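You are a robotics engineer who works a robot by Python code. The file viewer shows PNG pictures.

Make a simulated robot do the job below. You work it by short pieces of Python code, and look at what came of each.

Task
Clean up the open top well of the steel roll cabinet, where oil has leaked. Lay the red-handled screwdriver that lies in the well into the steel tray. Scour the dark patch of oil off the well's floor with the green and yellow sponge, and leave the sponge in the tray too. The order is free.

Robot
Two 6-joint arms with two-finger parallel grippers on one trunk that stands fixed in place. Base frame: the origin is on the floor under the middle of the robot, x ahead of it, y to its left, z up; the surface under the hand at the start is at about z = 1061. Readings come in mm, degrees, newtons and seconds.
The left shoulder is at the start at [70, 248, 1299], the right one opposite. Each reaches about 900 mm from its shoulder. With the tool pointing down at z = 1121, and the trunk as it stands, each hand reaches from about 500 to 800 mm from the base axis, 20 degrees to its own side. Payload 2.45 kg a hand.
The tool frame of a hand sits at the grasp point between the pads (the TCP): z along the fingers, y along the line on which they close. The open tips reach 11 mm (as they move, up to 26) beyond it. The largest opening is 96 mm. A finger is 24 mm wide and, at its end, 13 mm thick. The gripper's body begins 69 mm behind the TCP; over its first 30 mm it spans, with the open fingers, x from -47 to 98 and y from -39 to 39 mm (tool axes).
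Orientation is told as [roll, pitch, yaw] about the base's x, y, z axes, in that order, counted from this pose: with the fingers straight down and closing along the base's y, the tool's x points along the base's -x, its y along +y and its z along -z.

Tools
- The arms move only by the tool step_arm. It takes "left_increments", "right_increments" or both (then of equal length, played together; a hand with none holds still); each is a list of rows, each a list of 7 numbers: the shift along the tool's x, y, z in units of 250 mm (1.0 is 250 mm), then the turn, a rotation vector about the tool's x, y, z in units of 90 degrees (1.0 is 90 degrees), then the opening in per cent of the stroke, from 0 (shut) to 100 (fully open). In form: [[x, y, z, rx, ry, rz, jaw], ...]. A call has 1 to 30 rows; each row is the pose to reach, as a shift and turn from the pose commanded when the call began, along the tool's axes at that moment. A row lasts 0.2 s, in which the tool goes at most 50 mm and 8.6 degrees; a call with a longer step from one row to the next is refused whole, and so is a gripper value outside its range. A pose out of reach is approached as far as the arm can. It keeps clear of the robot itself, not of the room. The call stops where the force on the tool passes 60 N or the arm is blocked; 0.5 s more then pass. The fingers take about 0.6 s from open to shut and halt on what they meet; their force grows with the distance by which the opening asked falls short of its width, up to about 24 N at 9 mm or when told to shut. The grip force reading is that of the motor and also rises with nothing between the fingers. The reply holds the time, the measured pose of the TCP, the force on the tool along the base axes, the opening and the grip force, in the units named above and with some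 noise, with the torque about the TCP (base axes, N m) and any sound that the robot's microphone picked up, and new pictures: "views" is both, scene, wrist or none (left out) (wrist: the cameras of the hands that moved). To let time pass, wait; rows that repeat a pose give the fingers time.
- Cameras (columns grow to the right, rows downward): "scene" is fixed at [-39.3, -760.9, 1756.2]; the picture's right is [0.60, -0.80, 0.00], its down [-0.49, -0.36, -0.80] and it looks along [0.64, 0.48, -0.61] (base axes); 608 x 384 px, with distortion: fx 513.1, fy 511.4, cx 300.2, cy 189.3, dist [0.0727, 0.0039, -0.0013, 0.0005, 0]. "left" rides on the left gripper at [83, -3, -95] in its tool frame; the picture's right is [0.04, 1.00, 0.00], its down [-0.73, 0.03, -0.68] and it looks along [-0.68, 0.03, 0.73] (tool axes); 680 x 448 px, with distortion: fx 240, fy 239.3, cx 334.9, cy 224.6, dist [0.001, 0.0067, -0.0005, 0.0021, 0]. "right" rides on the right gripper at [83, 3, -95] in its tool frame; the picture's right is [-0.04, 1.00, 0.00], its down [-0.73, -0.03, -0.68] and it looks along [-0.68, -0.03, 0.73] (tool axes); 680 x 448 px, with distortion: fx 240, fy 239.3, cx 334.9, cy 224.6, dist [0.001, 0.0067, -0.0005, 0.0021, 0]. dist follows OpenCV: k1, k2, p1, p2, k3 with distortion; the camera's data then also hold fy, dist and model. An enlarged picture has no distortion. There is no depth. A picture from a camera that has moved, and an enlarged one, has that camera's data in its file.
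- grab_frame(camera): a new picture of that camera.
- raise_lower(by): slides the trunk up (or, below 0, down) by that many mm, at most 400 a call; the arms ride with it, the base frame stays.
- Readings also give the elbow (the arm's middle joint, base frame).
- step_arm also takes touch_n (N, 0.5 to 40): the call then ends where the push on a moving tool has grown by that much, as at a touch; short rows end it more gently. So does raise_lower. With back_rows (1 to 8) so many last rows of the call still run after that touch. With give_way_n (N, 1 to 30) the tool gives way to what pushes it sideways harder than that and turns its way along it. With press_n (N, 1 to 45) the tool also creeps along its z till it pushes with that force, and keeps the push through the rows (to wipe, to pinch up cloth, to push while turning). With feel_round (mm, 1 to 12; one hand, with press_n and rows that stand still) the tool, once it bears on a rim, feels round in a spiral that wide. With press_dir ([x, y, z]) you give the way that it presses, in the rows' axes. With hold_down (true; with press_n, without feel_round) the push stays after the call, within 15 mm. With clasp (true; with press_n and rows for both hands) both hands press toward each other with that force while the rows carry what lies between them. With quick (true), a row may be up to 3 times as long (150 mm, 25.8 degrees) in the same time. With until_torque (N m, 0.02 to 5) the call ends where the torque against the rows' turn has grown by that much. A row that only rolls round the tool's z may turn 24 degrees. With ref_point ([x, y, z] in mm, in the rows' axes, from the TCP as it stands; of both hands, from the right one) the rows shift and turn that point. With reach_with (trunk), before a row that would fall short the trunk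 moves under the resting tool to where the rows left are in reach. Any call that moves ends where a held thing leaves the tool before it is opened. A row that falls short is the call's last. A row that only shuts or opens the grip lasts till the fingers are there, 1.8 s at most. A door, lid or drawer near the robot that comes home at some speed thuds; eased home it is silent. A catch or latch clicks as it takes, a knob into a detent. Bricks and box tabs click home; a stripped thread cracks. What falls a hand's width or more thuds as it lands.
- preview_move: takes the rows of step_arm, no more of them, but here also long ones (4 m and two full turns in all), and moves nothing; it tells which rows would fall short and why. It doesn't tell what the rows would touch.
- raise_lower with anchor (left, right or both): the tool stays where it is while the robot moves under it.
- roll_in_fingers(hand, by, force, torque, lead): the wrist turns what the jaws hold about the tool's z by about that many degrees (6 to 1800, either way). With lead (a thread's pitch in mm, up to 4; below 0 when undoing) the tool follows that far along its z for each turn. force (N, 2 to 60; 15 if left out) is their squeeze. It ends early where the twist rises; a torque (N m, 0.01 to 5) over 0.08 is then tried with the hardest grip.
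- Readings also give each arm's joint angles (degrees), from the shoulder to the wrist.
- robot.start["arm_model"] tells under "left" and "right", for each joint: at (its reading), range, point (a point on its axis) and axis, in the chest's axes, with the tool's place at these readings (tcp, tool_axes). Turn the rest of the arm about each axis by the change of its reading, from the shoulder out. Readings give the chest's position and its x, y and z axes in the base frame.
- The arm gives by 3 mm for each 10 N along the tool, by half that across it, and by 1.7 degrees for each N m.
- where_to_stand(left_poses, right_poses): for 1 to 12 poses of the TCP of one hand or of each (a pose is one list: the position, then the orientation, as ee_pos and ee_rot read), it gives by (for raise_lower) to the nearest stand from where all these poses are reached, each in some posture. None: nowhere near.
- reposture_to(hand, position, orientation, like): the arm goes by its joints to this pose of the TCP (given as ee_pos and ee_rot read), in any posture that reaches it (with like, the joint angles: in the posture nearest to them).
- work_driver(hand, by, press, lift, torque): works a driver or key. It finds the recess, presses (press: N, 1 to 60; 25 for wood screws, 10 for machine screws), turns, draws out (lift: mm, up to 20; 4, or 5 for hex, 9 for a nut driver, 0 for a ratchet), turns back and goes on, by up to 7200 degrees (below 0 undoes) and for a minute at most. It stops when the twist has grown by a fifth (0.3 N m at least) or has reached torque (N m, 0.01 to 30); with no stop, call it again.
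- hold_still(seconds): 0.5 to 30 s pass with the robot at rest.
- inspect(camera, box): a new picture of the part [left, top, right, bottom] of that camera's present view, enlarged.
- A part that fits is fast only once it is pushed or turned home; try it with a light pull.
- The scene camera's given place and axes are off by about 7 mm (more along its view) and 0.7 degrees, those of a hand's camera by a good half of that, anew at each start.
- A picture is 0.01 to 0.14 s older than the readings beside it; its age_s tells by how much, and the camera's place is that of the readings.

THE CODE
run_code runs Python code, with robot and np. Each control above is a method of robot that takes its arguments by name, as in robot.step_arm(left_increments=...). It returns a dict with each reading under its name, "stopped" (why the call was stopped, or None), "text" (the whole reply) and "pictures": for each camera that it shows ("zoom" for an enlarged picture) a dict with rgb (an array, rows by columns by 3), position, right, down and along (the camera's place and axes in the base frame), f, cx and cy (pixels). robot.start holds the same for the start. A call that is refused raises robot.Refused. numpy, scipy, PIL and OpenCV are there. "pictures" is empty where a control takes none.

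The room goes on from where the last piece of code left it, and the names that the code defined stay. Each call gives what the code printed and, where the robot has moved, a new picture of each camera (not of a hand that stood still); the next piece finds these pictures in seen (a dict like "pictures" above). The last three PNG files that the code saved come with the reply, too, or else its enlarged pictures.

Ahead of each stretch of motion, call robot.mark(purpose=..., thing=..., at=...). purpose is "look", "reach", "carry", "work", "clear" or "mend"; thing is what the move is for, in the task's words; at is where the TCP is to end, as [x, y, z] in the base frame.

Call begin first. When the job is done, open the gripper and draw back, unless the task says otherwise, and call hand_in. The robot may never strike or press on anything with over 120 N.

Request:
begin()

```text
The code runs in /workdir/runs/start0.
time_s: 0.0
left_ee_pos: [564.0, 248.6, 1265.1]
left_ee_rot: [0.1, 0.1, 0.0]
left_force: [-1.3, 0.0, 0.4]
left_ft_torque: [0.02, 0.0, 0.01]
left_width: 96.1
left_grip_force: 0.1
left_joint angles: [151.2, 0.0, 0.0, 93.3, 0.0, -57.7, 0.0]
left_elbow: [276.0, 246.5, 1614.0]
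right_ee_pos: [564.2, -248.8, 1323.1]
right_ee_rot: [0.0, 0.1, 0.0]
right_force: [0.3, -0.9, 0.0]
right_ft_torque: [0.0, 0.01, -0.01]
right_width: 96.1
right_grip_force: 0.1
right_joint angles: [154.5, 0.0, 0.0, 87.6, 0.0, -66.8, 0.0]
right_elbow: [257.1, -249.6, 1625.8]
trunk travel left (down, up): [-784.0, 56.0]
chest position: [4.7, -0.1, 1298.9]
chest axes: [[1.0, 0.0, -0.0038], [0.0, 1.0, 0.0], [0.0038, 0.0, 1.0]]
at 0 s; pictures: scene, right, left
```

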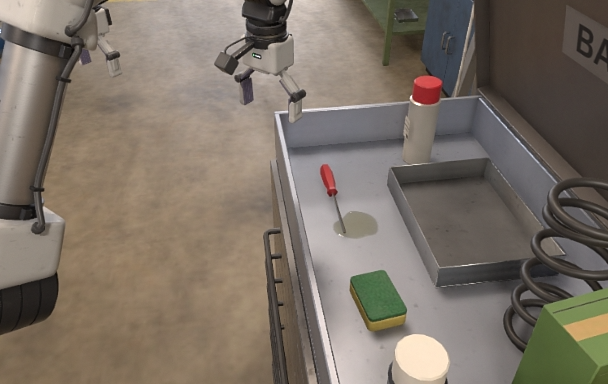

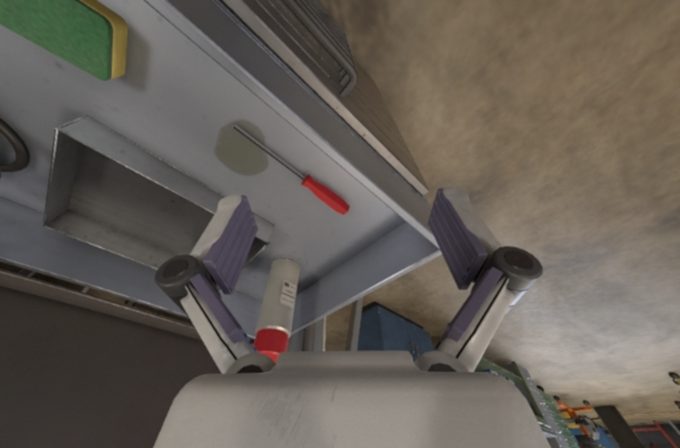

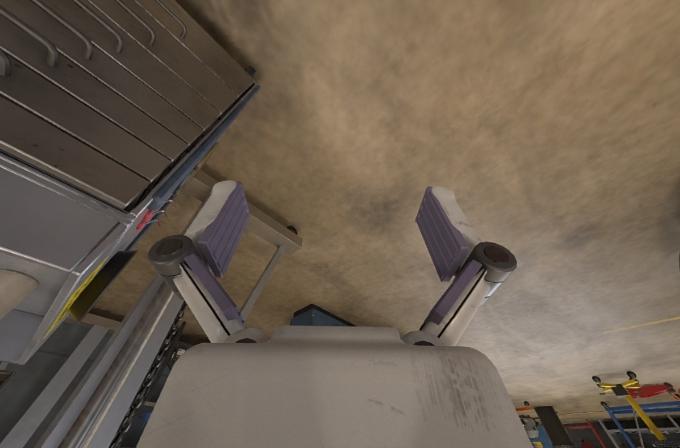

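```python
import numpy as np, cv2
from PIL import Image
S=robot.start
print(S.keys())
for k,p in S['pictures'].items():
    print(k,{a:(b if a!='rgb' else b.shape) for a,b in p.items()})
print(S['arm_model'])
for k,p in S['pictures'].items():
    if k!='left':
        im=Image.fromarray(p['rgb']); im.resize((im.width*2,im.height*2),Image.LANCZOS).save(f'{k}0.png')
```

```text
dict_keys(['stopped', 'text', 'time_s', 'left_ee_pos', 'left_ee_rot', 'left_force', 'left_ft_torque', 'left_width', 'left_grip_force', 'left_joint angles', 'left_elbow', 'right_ee_pos', 'right_ee_rot', 'right_force', 'right_ft_torque', 'right_width', 'right_grip_force', 'right_joint angles', 'right_elbow', 'trunk travel left (down, up)', 'chest position', 'chest axes', 'pictures', 'arm_model'])
scene {'position': array([ -39.3, -760.9, 1756.2]), 'right': array([ 0.5987, -0.801 ,  0.    ]), 'down': array([-0.4859, -0.3632, -0.795 ]), 'along': array([ 0.6368,  0.4759, -0.6066]), 'f': 513.1, 'cx': 300.2, 'cy': 189.3, 'fy': 511.4, 'dist': array([ 0.0727,  0.0039, -0.0013,  0.0005,  0.    ]), 'model': 'radial', 'age_s': 0.127, 'rgb': (384, 608, 3)}
right {'position': array([ 483. , -246.3, 1418.8]), 'right': array([0.0399, 0.9992, 0.0012]), 'down': array([ 0.734 , -0.0302,  0.6785]), 'along': array([ 0.678 , -0.0262, -0.7345]), 'f': 240.0, 'cx': 334.9, 'cy': 224.6, 'fy': 239.3, 'dist': array([ 0.001 ,  0.0067, -0.0005,  0.0021,  0.    ]), 'model': 'radial', 'age_s': 0.107, 'rgb': (448, 680, 3)}
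left {'position': array([ 481.1,  244.6, 1360.2]), 'right': array([-3.850e-02,  9.993e-01, -4.000e-04]), 'down': array([0.7341, 0.0286, 0.6784]), 'along': array([ 0.6779,  0.0258, -0.7347]), 'f': 240.0, 'cx': 334.9, 'cy': 224.6, 'fy': 239.3, 'dist': array([ 0.001 ,  0.0067, -0.0005,  0.0021,  0.    ]), 'model': 'radial', 'age_s': 0.105, 'rgb': (448, 680, 3)}
{'left': {'at': [151.18, 0.0, 0.0, 93.33, 0.0, -57.69, 0.0], 'range': [[-66.0, 170.0], [-23.0, 147.0], [0.0, 0.0], [2.0, 144.0], [-164.0, 164.0], [-115.0, 115.0], [-172.0, 172.0]], 'point': [[65.1, 175.9, 0.5], [65.1, 248.2, 0.5], [119.0, 248.3, 99.5], [272.2, 248.3, 315.6], [373.1, 248.3, 289.2], [552.7, 248.3, 177.3], [553.0, 248.3, 122.3]], 'axis': [[0.0, -1.0, 0.0], [-0.878, 0.0, 0.4787], [0.0, 0.0, 0.0], [0.0, 1.0, -0.0001], [-0.8486, 0.0, 0.529], [0.0, -1.0, 0.0], [-0.0065, 0.0, 1.0]], 'slides': [False, False, False, False, False, False, False], 'tcp': [554.0, 248.3, -29.3], 'tool_axes': [[-1.0, 0.0, -0.0065], [0.0, 1.0, 0.0], [0.0065, 0.0, -1.0]]}, 'right': {'at': [154.53, 0.01, 0.0, 87.56, 0.0, -66.82, 0.0], 'range': [[-66.0, 170.0], [-23.0, 147.0], [0.0, 0.0], [2.0, 144.0], [-164.0, 164.0], [-115.0, 115.0], [-172.0, 172.0]], 'point': [[65.1, -175.9, 0.5], [65.1, -248.2, 0.5], [113.2, -248.2, 102.5], [253.4, -248.3, 327.2], [357.2, -248.3, 317.1], [552.3, -248.3, 235.1], [552.7, -248.3, 180.1]], 'axis': [[0.0, -1.0, 0.0], [0.9044, 0.0, -0.4266], [0.0, 0.0, 0.0], [0.0, 1.0, 0.0001], [0.9218, 0.0, -0.3877], [0.0, -1.0, 0.0], [0.0064, 0.0, -1.0]], 'slides': [False, False, False, False, False, False, False], 'tcp': [553.6, -248.3, 28.5], 'tool_axes': [[-1.0, 0.0001, -0.0064], [0.0001, 1.0, 0.0], [0.0064, 0.0, -1.0]]}}
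at 0 s; pictures: scene0.png, right0.png
```

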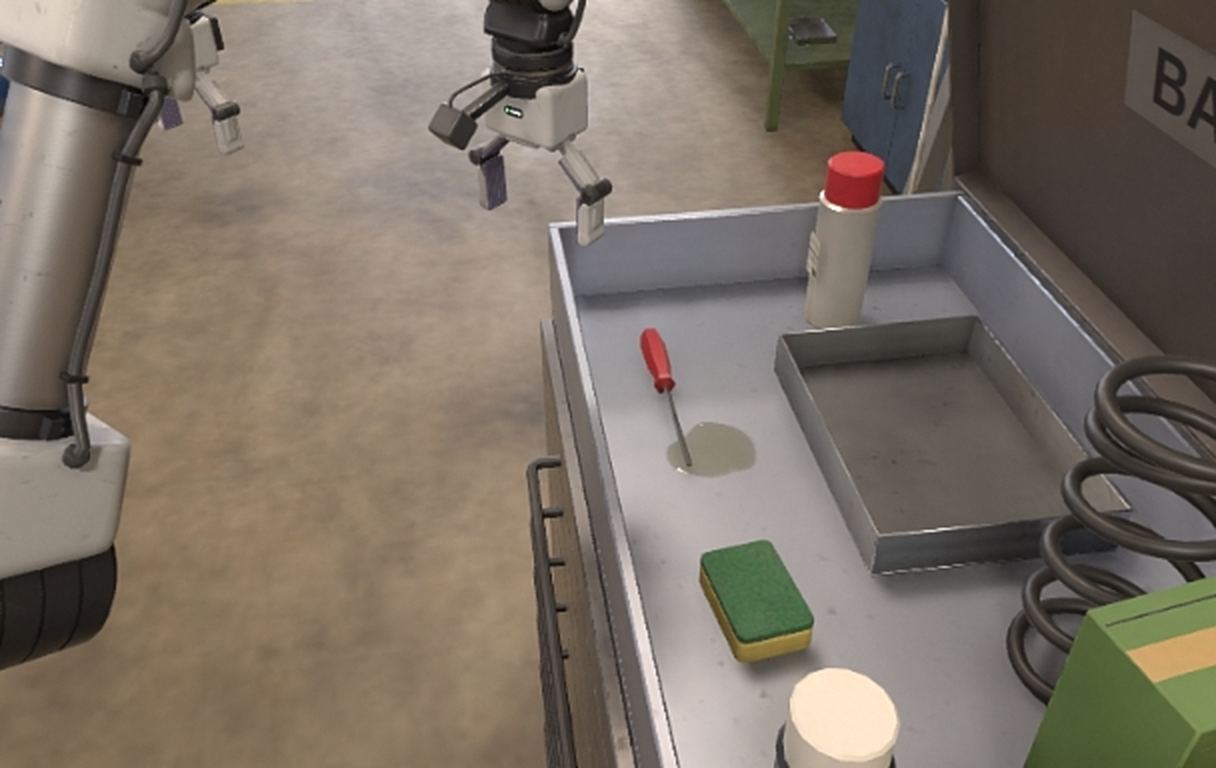

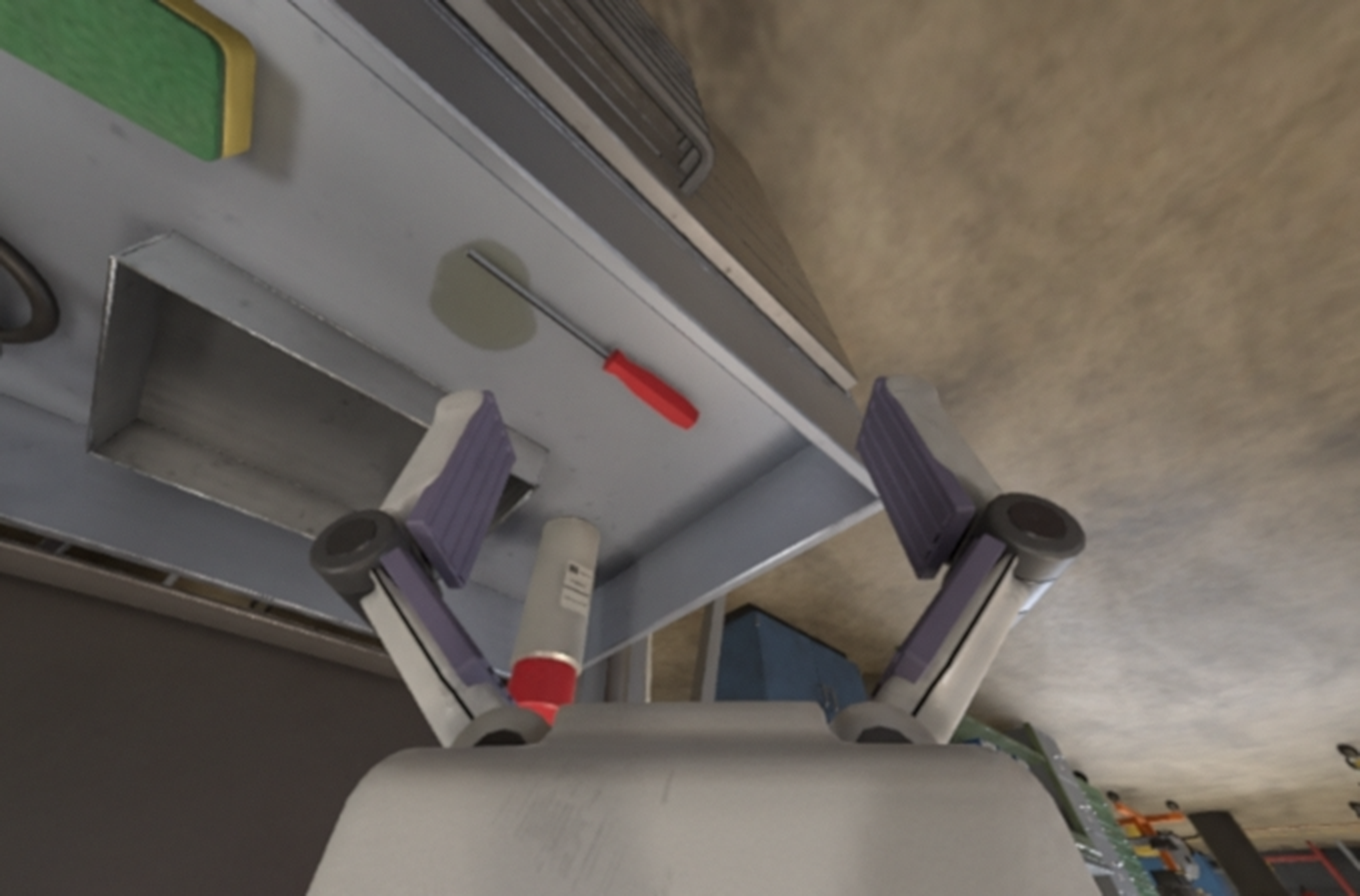

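```python
from scipy.spatial.transform import Rotation as Rot
def K_of(p): return np.array([[p['f'],0,p['cx']],[0,p.get('fy',p['f']),p['cy']],[0,0,1.]])
def D_of(p):
    d=p.get('dist',None)
    return np.zeros(5) if d is None else np.array(d,float)
def R_of(p): return np.array([p['right'],p['down'],p['along']],float)
def ray(p,uv):
    n=cv2.undistortPoints(np.array([[uv]],float),K_of(p),D_of(p))[0,0]
    d=R_of(p).T@np.array([n[0],n[1],1.]); return np.array(p['position'],float),d/np.linalg.norm(d)
def onz(p,uv,z):
    o,d=ray(p,uv); return o+d*(z-o[2])/d[2]
def proj(p,P):
    P=np.atleast_2d(np.array(P,float)); c=(P-p['position'])@R_of(p).T
    return cv2.projectPoints(c,np.zeros(3),np.zeros(3),K_of(p),D_of(p))[0][:,0]
def tri(*obs):
    A=np.zeros((3,3));b=np.zeros(3);rs=[ray(p,uv) for p,uv in obs]
    for o,d in rs:
        M=np.eye(3)-np.outer(d,d);A+=M;b+=M@o
    X=np.linalg.solve(A,b)
    return X.round(1),[round(float(np.linalg.norm(np.cross(X-o,d))),1) for o,d in rs]
def save(p,n): Image.fromarray(p['rgb']).save(n)
np.set_printoptions(suppress=True,precision=2,linewidth=150)
sc0=S['pictures']['scene'];r0=S['pictures']['right']
print(proj(sc0,[S['right_ee_pos'],S['left_ee_pos'],S['right_elbow']]))
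z1=robot.inspect(camera='scene',box=[290,150,430,250])['pictures']['zoom']
z2=robot.inspect(camera='right',box=[200,105,370,225])['pictures']['zoom']
z3=robot.inspect(camera='scene',box=[320,250,450,345])['pictures']['zoom']
for z in(z1,z2,z3): print({a:(b if a!='rgb' else b.shape) for a,b in z.items()})
```

```text
[[271.99 111.65]
 [ 99.8   68.88]
 [ 60.22 -44.03]]
{'position': array([ -39.3, -760.9, 1756.2]), 'right': array([ 0.6, -0.8,  0. ]), 'down': array([-0.49, -0.36, -0.8 ]), 'along': array([ 0.64,  0.48, -0.61]), 'f': 1965.0, 'cx': 76.1, 'cy': 150.9, 'age_s': 0.127, 'rgb': (384, 608, 3)}
{'position': array([ 483. , -246.3, 1418.8]), 'right': array([0.04, 1.  , 0.  ]), 'down': array([ 0.73, -0.03,  0.68]), 'along': array([ 0.68, -0.03, -0.73]), 'f': 896.3, 'cx': 526.9, 'cy': 447.4, 'age_s': 0.107, 'rgb': (449, 680, 3)}
{'position': array([ -39.3, -760.9, 1756.2]), 'right': array([ 0.6, -0.8,  0. ]), 'down': array([-0.49, -0.36, -0.8 ]), 'along': array([ 0.64,  0.48, -0.61]), 'f': 2079.1, 'cx': -37.3, 'cy': -245.4, 'age_s': 0.127, 'rgb': (384, 608, 3)}
at 0 s; pictures: 002_zoom.png, 003_zoom.png, 004_zoom.png
```

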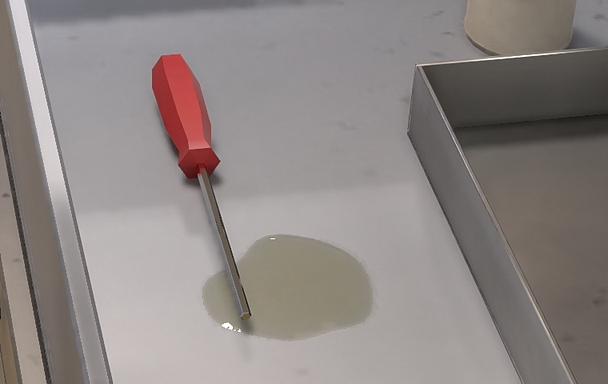

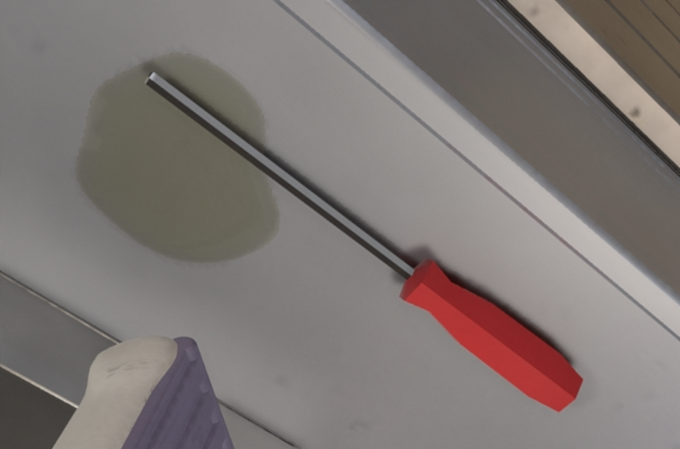

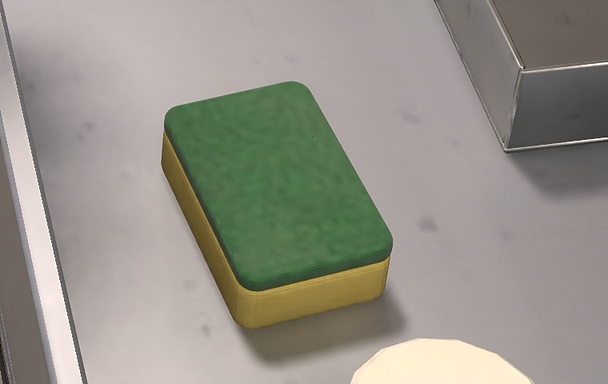

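```python
print('tip',tri((z1,(246,316)),(z2,(150,78))))
print('collar',tri((z1,(201,169)),(z2,(412,276))))
print('butt',tri((z1,(169,68)),(z2,(571,392))))
print('patch',tri((z1,(288,288)),(z2,(178,157))))
for n,a,b in [('tray top near-left',(876,535),(113,258)),('tray bottom near-left',(871,572),(172,232)),('tray top far-left',(780,336),(537,487)),('tray bot far-left',(776,370),(549,451)),('tray top near-right',(1130,510),(90,452)),('well corner top',(553,226),(884,503)),('sponge top far right',(768,540),(212,160)),('sponge top far left',(700,556),(222,40))]:
    print(n,tri((sc0,(a[0]/2-.25,a[1]/2-.25)),(r0,(b[0]/2-.25,b[1]/2-.25))))
z4=robot.inspect(camera='scene',box=[370,140,600,300])['pictures']['zoom']
z5=robot.inspect(camera='right',box=[0,0,180,120])['pictures']['zoom']
z6=robot.inspect(camera='right',box=[20,100,310,300])['pictures']['zoom']
```

```text
tip (array([ 600.7, -388.1, 1089.2]), [1.3, 1.3])
collar (array([ 686.7, -303.3, 1090. ]), [1.1, 1.1])
butt (array([ 751.4, -236.5, 1093.1]), [1.8, 1.8])
patch (array([ 635. , -390.5, 1083.7]), [3.0, 3.0])
tray top near-left (array([ 582.1, -582. , 1129.9]), [0.7, 0.7])
tray bottom near-left (array([ 583.1, -583.8, 1083.9]), [1.9, 1.9])
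tray top far-left (array([ 791.4, -376.7, 1129.7]), [0.9, 0.9])
tray bot far-left (array([ 793.6, -375.6, 1081.7]), [1.9, 1.9])
tray top near-right (array([ 738.8, -737.9, 1127. ]), [2.4, 2.4])
well corner top (array([ 751.2, -103.2, 1190.9]), [0.6, 0.6])
sponge top far right (array([ 538.5, -505.5, 1111.2]), [2.0, 2.0])
sponge top far left (array([ 490.1, -467.4, 1108.4]), [2.3, 2.3])
at 0 s; pictures: 005_zoom.png, 006_zoom.png, 007_zoom.png
```

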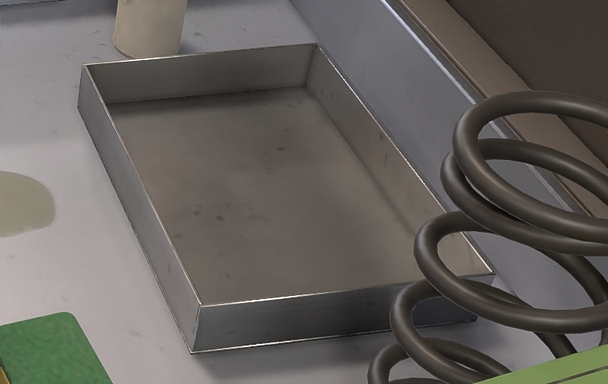

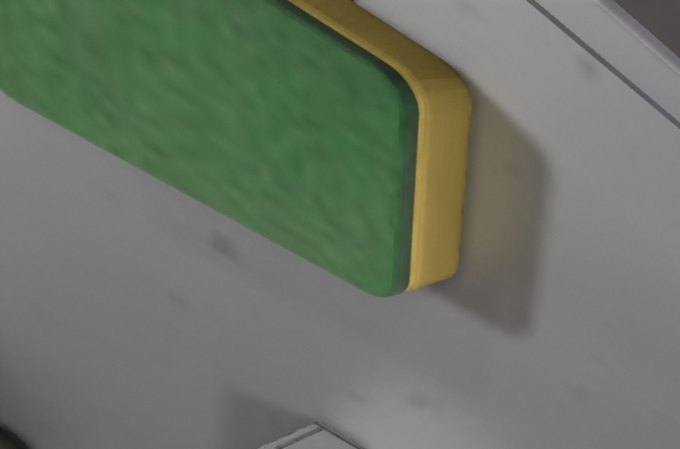

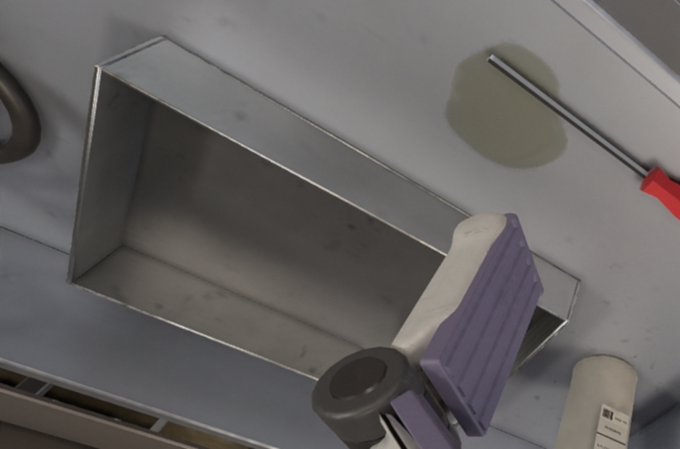

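```python
a=np.radians(44.6)
U=np.array([np.cos(a),np.sin(a),0]);V=np.array([np.sin(a),-np.cos(a),0])
def uv(P): P=np.array(P);return np.array([P@U,P@V,P[2]])
def xyz(u,v,z): return u*U+v*V+np.array([0,0,z])
h=lambda q:(q[0]/2-.25,q[1]/2-.25)
ZF=1081
for n,q,z in [('front rim',(553,226),1190),('front rim',(680,765),1190),('front rim',(625,540),1190),('back corner top',(960,194),1190),('back corner floor',(942,268),ZF),('left wall floor',(580,296),ZF),('can base',(833,318),ZF),('tray far right top',(977,317),1129),('tray nr',(1130,510),1129),('tray nl',(876,535),1129),('tray fl',(780,336),1129),('hose low',(1012,640),ZF+10)]:
    P=onz(sc0,h(q),z);print(n,P,uv(P))
for n,q,z in [('rim in',(300,0),1190),('rim out',(335,0),1190),('rim in',(700,350),1190),('rim out',(700,325),1190),('corner',(884,503),1190),('left wall floor',(808,440),ZF),('left wall floor',(600,590),ZF),('left wall top',(600,660),1190),('can base',(570,535),ZF)]:
    P=onz(r0,h(q),z);print(n,P,uv(P))
print('can top',tri((sc0,h((855,165))),(r0,h((540,715)))))
print('can shoulder',tri((sc0,h((850,200))),(r0,h((545,665)))))
for q in [(160,110),(303,77),(400,252),(243,287)]:
    P=onz(z3,q,1111);print('sponge',P,uv(P))
for q in [(202,295),(225,268),(270,235),(320,240),(362,265),(373,300),(355,322),(290,339),(230,332)]:
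    P=onz(z1,q,ZF);print('patch',P,uv(P))
for zz in (1150,1200,1250,1300):
    print('white cap',zz,uv(onz(sc0,h((843,715)),zz)),'hose top',uv(onz(sc0,h((1100,400)),zz)),'box',uv(onz(sc0,h((1090,612)),zz)))
z7=robot.inspect(camera='scene',box=[360,230,608,384])['pictures']['zoom']
z8=robot.inspect(camera='scene',box=[260,60,500,210])['pictures']['zoom']
z9=robot.inspect(camera='left',box=[0,120,260,380])['pictures']['zoom']
```

```text
front rim [ 751.57 -102.34 1190.  ] [ 463.28  600.59 1190.  ]
front rim [ 274.44 -586.09 1190.  ] [-216.12  610.01 1190.  ]
front rim [ 405.36 -451.25 1190.  ] [ -28.21  605.93 1190.  ]
back corner top [1094.87 -439.33 1190.  ] [ 471.1  1081.58 1190.  ]
back corner floor [1108.72 -435.45 1081.  ] [ 483.69 1088.55 1081.  ]
left wall floor [ 787.86 -111.07 1081.  ] [ 482.99  632.29 1081.  ]
can base [ 926.94 -378.12 1081.  ] [ 394.51  920.08 1081.  ]
tray far right top [ 951.53 -528.43 1129.  ] [ 306.47 1044.38 1129.  ]
tray nr [ 740.19 -738.27 1129.  ] [   8.65 1045.39 1129.  ]
tray nl [ 584.02 -581.81 1129.  ] [   7.32  824.34 1129.  ]
tray fl [ 793.81 -376.05 1129.  ] [ 301.17  825.13 1129.  ]
hose low [ 579.9  -704.15 1091.  ] [ -81.52  908.56 1091.  ]
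rim in [ 477.51 -374.11 1190.  ] [  77.32  601.66 1190.  ]
rim out [ 477.79 -362.11 1190.  ] [  85.94  593.32 1190.  ]
rim in [ 620.87 -235.38 1190.  ] [ 276.8   603.54 1190.  ]
rim out [ 605.89 -235.43 1190.  ] [ 266.11  593.06 1190.  ]
corner [ 753.09 -102.5  1190.  ] [ 464.25  601.77 1190.  ]
left wall floor [ 787.71 -128.64 1081.  ] [ 470.55  644.68 1081.  ]
left wall floor [1042.75 -360.92 1081.  ] [ 489.05  989.16 1081.  ]
left wall top [1004.73 -344.02 1190.  ] [ 473.84  950.43 1190.  ]
can base [ 923.7  -378.81 1081.  ] [ 391.71  918.3  1081.  ]
can top (array([ 923.7, -375. , 1273.5]), [1.7, 1.7])
can shoulder (array([ 919.7, -377.4, 1234. ]), [2.8, 2.8])
sponge [ 491.25 -467.36 1111.  ] [  21.62  677.71 1111.  ]
sponge [ 543.64 -505.89 1111.  ] [  31.87  741.93 1111.  ]
sponge [ 484.18 -582.32 1111.  ] [ -64.13  754.6  1111.  ]
sponge [ 433.02 -541.97 1111.  ] [ -72.23  689.94 1111.  ]
patch [ 610.13 -356.79 1081.  ] [ 183.91  682.45 1081.  ]
patch [ 635.11 -354.57 1081.  ] [ 203.25  698.41 1081.  ]
patch [ 672.22 -359.   1081.  ] [ 226.56  727.62 1081.  ]
patch [ 684.68 -382.66 1081.  ] [ 218.83  753.21 1081.  ]
patch [ 680.31 -411.   1081.  ] [ 195.81  770.33 1081.  ]
patch [ 659.66 -429.52 1081.  ] [ 168.1   769.01 1081.  ]
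patch [ 639.54 -430.62 1081.  ] [ 153.01  755.67 1081.  ]
patch [ 608.96 -410.85 1081.  ] [ 145.11  720.12 1081.  ]
patch [ 595.22 -383.82 1081.  ] [ 154.31  691.22 1081.  ]
white cap 1150 [-169.44  733.21 1150.  ] hose top [ 129.07 1078.87 1150.  ] box [-106.64  941.36 1150.  ]
white cap 1200 [-201.84  715.14 1200.  ] hose top [  72.05 1032.29 1200.  ] box [-144.22  906.13 1200.  ]
white cap 1250 [-234.24  697.08 1250.  ] hose top [  15.03  985.71 1250.  ] box [-181.8   870.89 1250.  ]
white cap 1300 [-266.64  679.01 1300.  ] hose top [ -41.99  939.14 1300.  ] box [-219.38  835.66 1300.  ]
at 0 s; pictures: 008_zoom.png, 009_zoom.png, 010_zoom.png
```

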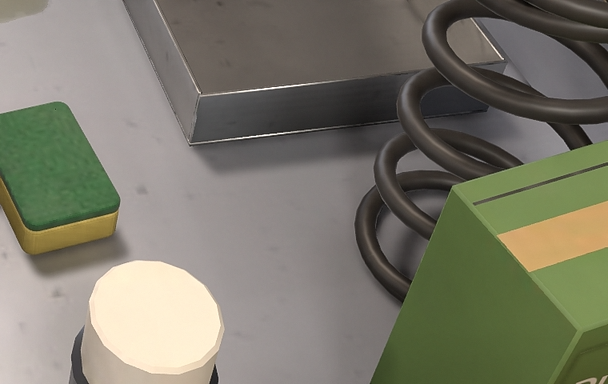

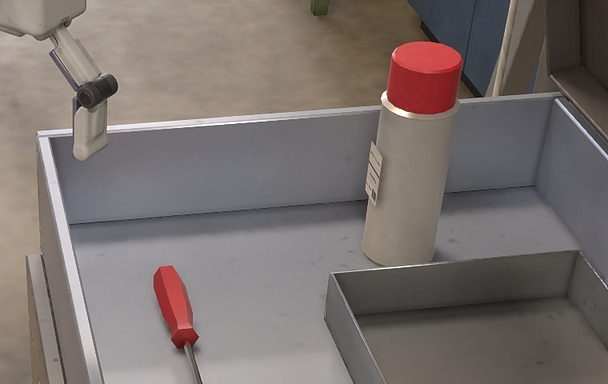

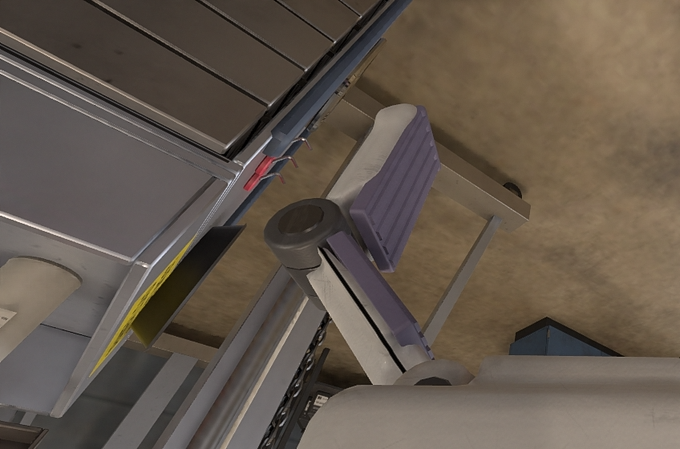

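```python
X,e=tri((z8,(37,132)),(z9,(139,262)));print('corner',X,e,uv(X))
X,e=tri((z8,(558,93)),(z9,(57,415)));print('back corner',X,e,uv(X))
for q in [(0,238),(40,275),(60,315),(40,342),(5,345)]:
    print('hose',uv(onz(r0,h(q),1095)))
R0=np.diag([-1.,1,-1])
def Rm(rpy): return Rot.from_euler('xyz',rpy,degrees=True).as_matrix()@R0
def rpy(R): return Rot.from_matrix(R@R0).as_euler('xyz',degrees=True)
def rv(ax,deg): ax=np.array(ax,float);return Rot.from_rotvec(ax/np.linalg.norm(ax)*np.radians(deg)).as_matrix()
last=S
def cur(): return np.array(last['right_ee_pos'],float),Rm(last['right_ee_rot'])
def row(P0,Ra,P,R,j):
    return list(Ra.T@(np.array(P)-P0)/250)+list(Rot.from_matrix(Ra.T@R).as_rotvec(degrees=True)/90)+[float(j)]
SH=np.array([70,-248,1299.])
def wr(P,R): return np.linalg.norm(np.array(P)-206.6*R[:,2]-SH)
def prev(poses):
    P0,Ra=cur()
    print(robot.preview_move(right_increments=[row(P0,Ra,P,R,50) for P,R in poses])['text'])
G=np.array([718,-271,1109.]);RG=Rm([0,0,45])
print(wr(G,RG));prev([(G+[0,0,110],RG),(G,RG)])
for yaw,t,(u,v) in [(90,15,(200,880)),(90,20,(210,885)),(80,20,(200,890))]:
    R=Rm([0,0,yaw]);R=rv(R[:,0],t)@R
    P=xyz(u,v,1093)-17*R[:,2]
    print(R[:,2],P,rpy(R),wr(P,R));prev([(G+[0,0,80],RG),(P+[0,0,70],R),(P,R)])
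for yaw,t,(u,v) in [(50,0,(70,885)),(50,6,(75,888)),(50,10,(75,888))]:
    R=Rm([0,0,yaw]);R=rv(R[:,0],t)@R
    P=xyz(u,v,1098)-17*R[:,2]
    print(R[:,2],P,rpy(R),wr(P,R));prev([(P+[0,0,70],R),(P,R)])
P=xyz(-21,716,1112);R=Rm([0,0,52]);print(wr(P,R));prev([(P+[0,0,100],R),(P,R)])
```

```text
corner [ 758.7  -87.6 1176.2] [7.4, 7.4] [ 478.71  595.1  1176.2 ]
back corner [1113.1 -435.1 1175.2] [7.9, 7.9] [ 487.05 1091.37 1175.2 ]
hose [ -64.94  891.62 1095.  ]
hose [ -47.03  907.09 1095.  ]
hose [ -36.31  936.88 1095.  ]
hose [ -45.41  975.76 1095.  ]
hose [ -63.13  996.38 1095.  ]
648.6205053804574
every row is in reach
[ 0.26 -0.   -0.97] [ 755.9  -486.15 1109.42] [-15.   0.  90.] 675.8559495855036
every row is in reach
[ 0.34 -0.   -0.94] [ 765.12 -482.69 1108.97] [-20.   0.  90.] 667.113991129276
every row is in reach
[ 0.34 -0.06 -0.94] [ 761.6  -492.26 1108.97] [-20.   0.  80.] 663.8757073690584
every row is in reach
[ 0.  0. -1.] [ 671.25 -580.99 1115.  ] [ 0.  0. 50.] 687.6721183347279
every row is in reach
[ 0.08 -0.07 -0.99] [ 675.55 -578.48 1114.91] [-6.  0. 50.] 669.0447014448874
every row is in reach
[ 0.13 -0.11 -0.98] [ 674.65 -577.72 1114.74] [-10.   0.  50.] 653.8610135202392
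every row is in reach
501.4129899333705
every row is in reach
at 0 s; pictures: scene
```

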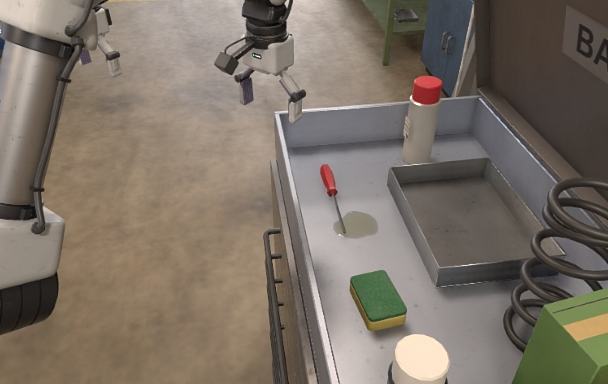

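```python
from scipy.interpolate import PchipInterpolator
def plan(wps,j0=None,vmax=40,wmax=7.5,start=None,minrows=3):
    """wps: list of (P,R,jaw); smooth path from the present pose"""
    P0,Ra=cur() if start is None else start
    if j0 is None: j0=JAW
    Q=[np.r_[P0,0,0,0,j0]]+[np.r_[P,Rot.from_matrix(Ra.T@R).as_rotvec(degrees=True),j] for P,R,j in wps]
    Q=np.array(Q,float);d=np.diff(Q,axis=0)
    s=np.r_[0,np.cumsum(np.maximum(np.maximum(np.linalg.norm(d[:,:3],axis=1)/vmax,np.linalg.norm(d[:,3:6],axis=1)/wmax),.2))]
    f=PchipInterpolator(s,Q)
    n=max(minrows,int(np.ceil(s[-1])))
    while True:
        w=np.ones(n)
        if n>=3: w[0]=w[-1]=.5
        if n>=6: w[1]=w[-2]=.85;w[0]=w[-1]=.4
        q=f(np.r_[0,np.cumsum(w)]/w.sum()*s[-1]);dq=np.diff(q,axis=0)
        if np.linalg.norm(dq[:,:3],axis=1).max()<=min(49,vmax*1.15) and np.linalg.norm(dq[:,3:6],axis=1).max()<=8.3: break
        n+=1
    return [list(Ra.T@(r[:3]-P0)/250)+list(r[3:6]/90)+[float(np.clip(r[6],0,100))] for r in q[1:]],q
def show(r):
    print('stopped',r['stopped'],'t',r['time_s'],'pos',r['right_ee_pos'],'uv',uv(r['right_ee_pos']),'rot',r['right_ee_rot'],'F',r['right_force'],'T',r['right_ft_torque'],'w',r['right_width'],'g',r['right_grip_force'],'elbow',r['right_elbow'])
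    for l in r['text'].splitlines():
        if not l.startswith(('left_','right_','time_s','trunk','chest')): print('  ',l)
def go(wps,vmax=40,views='both',minrows=3,**kw):
    global last,JAW
    rows,q=plan(wps,vmax=vmax,minrows=minrows)
    last=robot.step_arm(right_increments=rows,views=views,**kw);JAW=wps[-1][2]
    print(len(rows),'rows');show(last);return last
JAW=100
A=np.array([716,-273,1185.])
robot.mark(purpose='reach',thing='red-handled screwdriver',at=[716,-273,1108])
r=go([(np.array([690,-270,1262.]),Rm([0,0,33]),68),(A,RG,55)])
r1=r['pictures']['right'];sc1=r['pictures']['scene']
print(proj(r1,[[600.7,-388.1,1089.2],[686.7,-303.3,1090],[751.4,-236.5,1093.1]]))
```

```text
8 rows
stopped None t 3.1 pos [712.3, -274.0, 1185.7] uv [ 314.79  695.24 1185.7 ] rot [0.0, 0.1, 45.2] F [0.4, 0.0, 0.1] T [-0.02, -0.02, 0.03] w 52.0 g 0.0 elbow [406.6, -264.7, 1475.7]
   right joints allow a turn about the tool's z of: [210.0, -120.0]
[[ 311.98 -353.7 ]
 [ 328.7    85.76]
 [ 335.37  195.44]]
at 3 s; pictures: scene, right
```

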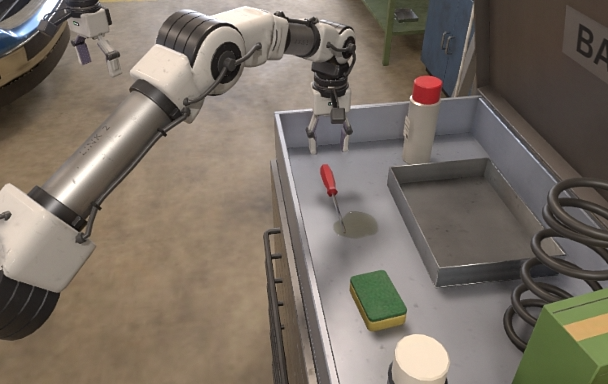

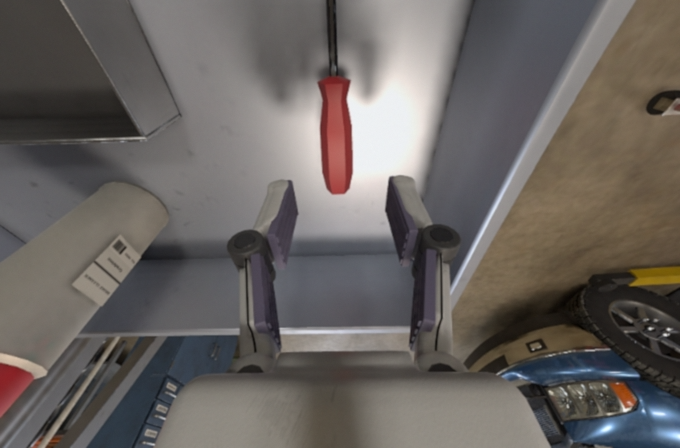

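```python
za=robot.inspect(camera='right',box=[240,60,440,205])['pictures']['zoom']
zb=robot.inspect(camera='right',box=[80,70,240,180])['pictures']['zoom']
zc=robot.inspect(camera='scene',box=[280,115,400,205])['pictures']['zoom']
print(last['chest position'],last['right_joint angles'])
```

```text
[5.8, 0.2, 1299.6] [122.5, 2.5, 0.0, 52.8, -1.5, -69.5, -46.6]
at 3 s; pictures: 022_zoom.png, 023_zoom.png, 024_zoom.png
```

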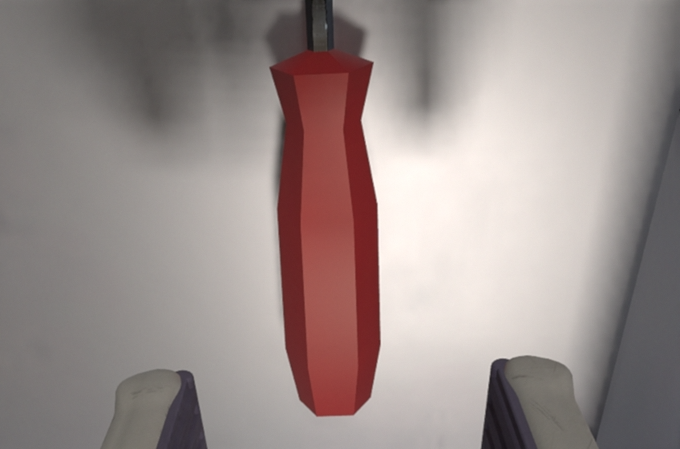

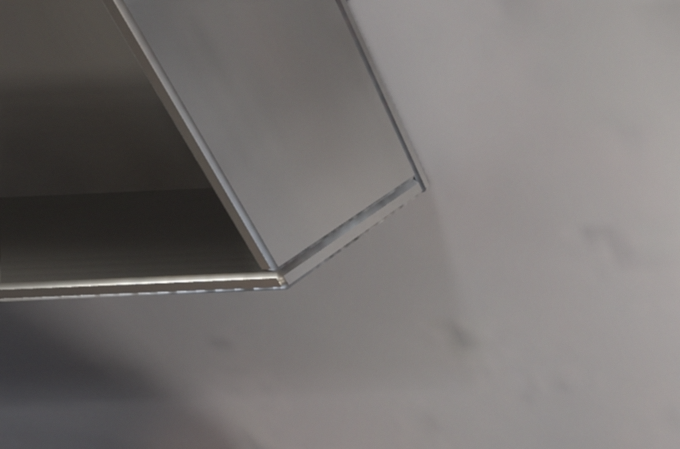

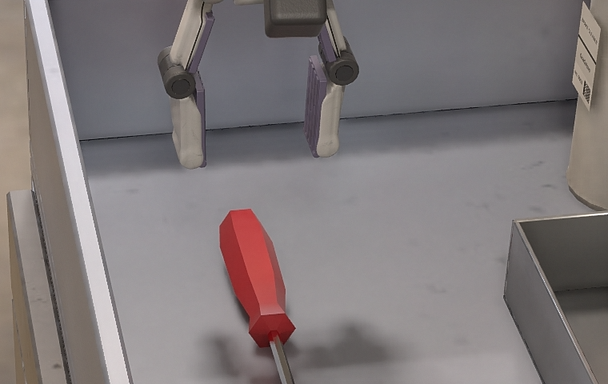

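```python
from scipy.optimize import least_squares
feat={
'junc':[('s',z1,(201,169)),('h',z2,(411,275)),('h',za,(320,48)),('s',zc,(274,335))],
'colv+':[('s',z1,(220,161)),('h',z2,(400,296)),('h',za,(270,67)),('s',zc,(296,328))],
'colv-':[('s',z1,(178,163)),('h',z2,(433,259)),('h',za,(374,62)),('s',zc,(249,331))],
'butt+':[('s',zc,(251,209)),('h',za,(355,415)),('h',z2,(561,412))],
'butt-':[('s',zc,(230,210)),('h',za,(317,416)),('h',z2,(576,397))],
'trayFLb':[('s',z1,(408,132)),('h',z6,(581,280)),('h',zb,(425,190)),('s',zc,(503,296))],
'trayFLt':[('s',z1,(416,65)),('h',z6,(568,321)),('h',zb,(286,287)),('s',zc,(513,220))],
'trayNLb':[('s',z4,(191,353)),('h',z6,(163,36)),('s',z3,(506,152))],
'trayNLt':[('s',z4,(201,305)),('h',z6,(97,67)),('s',z3,(521,70))],
'trayNRt':[('s',z4,(496,275)),('h',z6,(69,282))],
'tip':[('s',z1,(246,316)),('h',z2,(150,78))],
}
def adj(kind,p,x):
    e=x[:6] if kind=='s' else x[6:12]
    R=R_of(p);q=dict(p);q['position']=np.array(p['position'])+R.T@e[:3]
    R2=Rot.from_rotvec(np.radians(e[3:])).as_matrix()@R
    q['right'],q['down'],q['along']=R2;return q
P1,R1=cur()
known=[('s',zc,(205,166),P1+R1@np.array([8,26,23.5]),4),('s',zc,(313,157),P1+R1@np.array([8,-26,23.5]),4),
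       ('h',za,(190,372),P1+R1@np.array([8,-26,23.5]),12),('h',za,(494,359),P1+R1@np.array([8,26,23.5]),12)]
def BA():
    names=list(feat);X0=np.array([tri(*[(p,q) for _,p,q in feat[n]])[0] for n in names])
    def res(x):
        o=list(x[:12]/np.array([5,5,8,.5,.5,.5,3,3,4,.3,.3,.3]))
        for i,n in enumerate(names):
            for k,p,q in feat[n]: o+=list((proj(adj(k,p,x),x[12+3*i:15+3*i])[0]-q)/2.)
        for k,p,q,P,s in known: o+=list((proj(adj(k,p,x),P)[0]-q)/s)
        return np.array(o)
    s=least_squares(res,np.r_[np.zeros(12),X0.ravel()],loss='soft_l1')
    C=np.sqrt(np.diag(np.linalg.inv(s.jac.T@s.jac)))
    print(s.x[:12],s.cost)
    for i,n in enumerate(names): print(n,s.x[12+3*i:15+3*i],uv(s.x[12+3*i:15+3*i]),C[12+3*i:15+3*i],'raw',X0[i])
    print(s.fun[-2*len(known):])
    return s.x
xc=BA()
```

```text
[ 1.    1.07  3.77  0.44 -0.02 -0.04 -4.05 -0.97  2.17 -0.44  0.14 -0.03] 33.67682444594683
junc [ 682.81 -308.44 1084.78] [ 269.6   699.05 1084.78] [1.32 1.37 2.48] raw [ 681.8 -305.3 1095. ]
colv+ [ 693.14 -314.38 1085.73] [ 272.79  710.54 1085.73] [1.36 1.38 2.46] raw [ 691.8 -311.1 1096.1]
colv- [ 676.09 -297.83 1086.65] [ 272.27  686.78 1086.65] [1.28 1.35 2.37] raw [ 674.6 -295.  1097.6]
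butt+ [ 737.21 -246.11 1110.76] [ 352.11  692.87 1110.76] [2.06 1.53 3.31] raw [ 739.7 -244.5 1115. ]
butt- [ 758.26 -238.43 1082.05] [ 372.49  702.18 1082.05] [4.54 1.67 5.68] raw [ 749.3 -236.2 1100. ]
trayFLb [ 789.16 -378.66 1076.23] [ 296.03  823.73 1076.23] [2.09 1.65 3.06] raw [ 788.7 -374.6 1084.6]
trayFLt [ 788.83 -378.81 1123.9 ] [ 295.69  823.61 1123.9 ] [2.18 1.65 2.89] raw [ 788.3 -375.2 1131.7]
trayNLb [ 579.06 -589.   1077.06] [  -1.26  825.97 1077.06] [2.3  2.76 3.42] raw [ 583.2 -584.9 1081. ]
trayNLt [ 579.24 -587.41 1125.86] [  -0.02  824.97 1125.86] [2.26 2.71 3.13] raw [ 583.2 -583.7 1129.7]
trayNRt [ 734.95 -743.74 1122.45] [   1.09 1045.61 1122.45] [3.79 4.12 4.36] raw [ 739.3 -740.7 1126.3]
tip [ 598.03 -392.93 1083.64] [ 149.92  699.69 1083.64] [1.64 1.73 2.74] raw [ 600.7 -388.1 1089.2]
[ 0.12  0.5  -0.54  0.54  1.07  0.52 -0.55  0.76]
at 3 s; pictures: none, as the robot has not moved
```

```python
feat['butt+']=[('s',zc,(251,209)),('h',za,(317,416))]
feat['butt-']=[('s',zc,(230,210)),('h',za,(355,415))]
xc=BA()
H=lambda p:adj('h',p,xc);Sx=lambda p:adj('s',p,xc)
for q in [(278,205),(378,203),(286,349),(380,345)]:
    P=onz(H(za),q,1086);print(P,uv(P),R1.T@(P-P1))
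for q in [(475,0),(425,190)]: print('front wall floor',uv(onz(H(r1),q,1075)))
```

```text
[ 1.97  2.23  3.68  0.37  0.05 -0.02 -3.53 -1.05  1.92 -0.44  0.22 -0.03] 6.465117742265411
junc [ 682.38 -308.41 1085.23] [ 269.32  698.73 1085.23] [1.38 1.37 2.53] raw [ 681.8 -305.3 1095. ]
colv+ [ 692.68 -314.35 1086.21] [ 272.48  710.2  1086.21] [1.42 1.38 2.51] raw [ 691.8 -311.1 1096.1]
colv- [ 675.68 -297.8  1087.07] [ 272.    686.47 1087.07] [1.34 1.34 2.43] raw [ 674.6 -295.  1097.6]
butt+ [ 751.15 -246.68 1097.  ] [ 361.63  703.07 1097.  ] [2.37 1.97 3.6 ] raw [ 739.6 -252.1 1117.8]
butt- [ 742.72 -239.13 1097.97] [ 360.93  691.77 1097.97] [2.19 2.   3.49] raw [ 732.1 -244.7 1118.2]
trayFLb [ 788.38 -378.59 1077.01] [ 295.51  823.13 1077.01] [2.09 1.65 3.07] raw [ 788.7 -374.6 1084.6]
trayFLt [ 788.07 -378.73 1124.52] [ 295.2   823.01 1124.52] [2.17 1.64 2.91] raw [ 788.3 -375.2 1131.7]
trayNLb [ 578.55 -588.97 1077.54] [  -1.6   825.59 1077.54] [2.44 2.74 3.52] raw [ 583.2 -584.9 1081. ]
trayNLt [ 578.75 -587.42 1126.24] [  -0.37  824.64 1126.24] [2.39 2.69 3.22] raw [ 583.2 -583.7 1129.7]
trayNRt [ 734.04 -743.43 1123.2 ] [   0.65 1044.75 1123.2 ] [3.92 4.07 4.46] raw [ 739.3 -740.7 1126.3]
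tip [ 597.67 -392.86 1083.93] [ 149.71  699.39 1083.93] [1.71 1.72 2.8 ] raw [ 600.7 -388.1 1089.2]
[ 0.29  0.57 -0.37  0.63  0.95  0.59 -0.72  0.82]
[ 715.17 -292.98 1086.  ] [ 303.5   710.76 1086.  ] [ 11.27 -15.41  99.72]
[ 697.39 -274.5  1086.  ] [ 303.82  685.13 1086.  ] [10.69 10.22 99.72]
[ 745.44 -264.26 1086.  ] [ 345.23  711.57 1086.  ] [-30.44 -16.65  99.65]
[ 725.72 -244.91 1086.  ] [ 344.77  683.94 1086.  ] [-30.27  10.98  99.65]
front wall floor [ 234.65  610.42 1075.  ]
front wall floor [ 374.66  609.69 1075.  ]
at 3 s; pictures: none, as the robot has not moved
```

```python
G=xyz(312,698,1105)
robot.mark(purpose='reach',thing='red-handled screwdriver',at=G.round().tolist())
r=go([(G,RG,48)],vmax=25,views='none')
if abs(r['right_force'][2])<4:
    last=robot.step_arm(right_increments=[[0,0,0,0,0,0,0]],views='both');JAW=0;show(last)
```

```text
4 rows
stopped None t 4.3 pos [714.1, -278.4, 1106.0] uv [ 312.98  699.64 1106.  ] rot [0.2, -0.3, 45.1] F [-0.6, 0.0, -0.5] T [0.02, -0.02, -0.01] w 47.8 g 0.0 elbow [419.3, -268.7, 1437.9]
   right joints allow a turn about the tool's z of: [220.0, -120.0]
stopped None t 5.5 pos [714.0, -278.1, 1105.8] uv [ 313.12  699.35 1105.8 ] rot [0.1, -0.1, 44.5] F [0.3, 1.5, 0.7] T [-0.01, -0.01, 0.01] w 26.8 g 23.3 elbow [419.3, -268.7, 1437.9]
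   right joints allow a turn about the tool's z of: [220.0, -120.0]
at 5 s; pictures: scene, right
```

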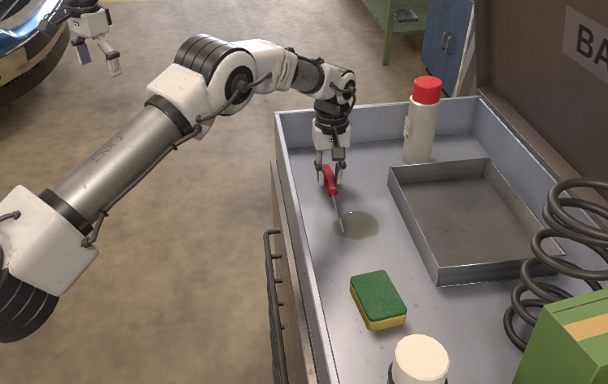

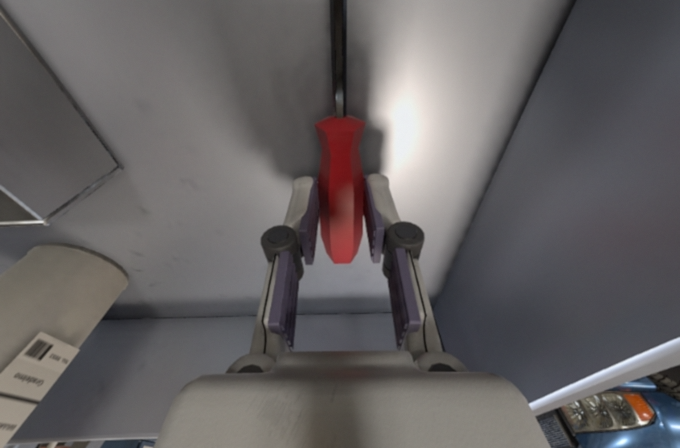

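```python
P2,R2=cur()
zd=robot.inspect(camera='right',box=[220,105,470,270])['pictures']['zoom']
ze=robot.inspect(camera='right',box=[10,140,170,245])['pictures']['zoom']
zf=robot.inspect(camera='scene',box=[280,145,390,215])['pictures']['zoom']
```

```text
at 5 s; pictures: 028_zoom.png, 029_zoom.png, 030_zoom.png
```

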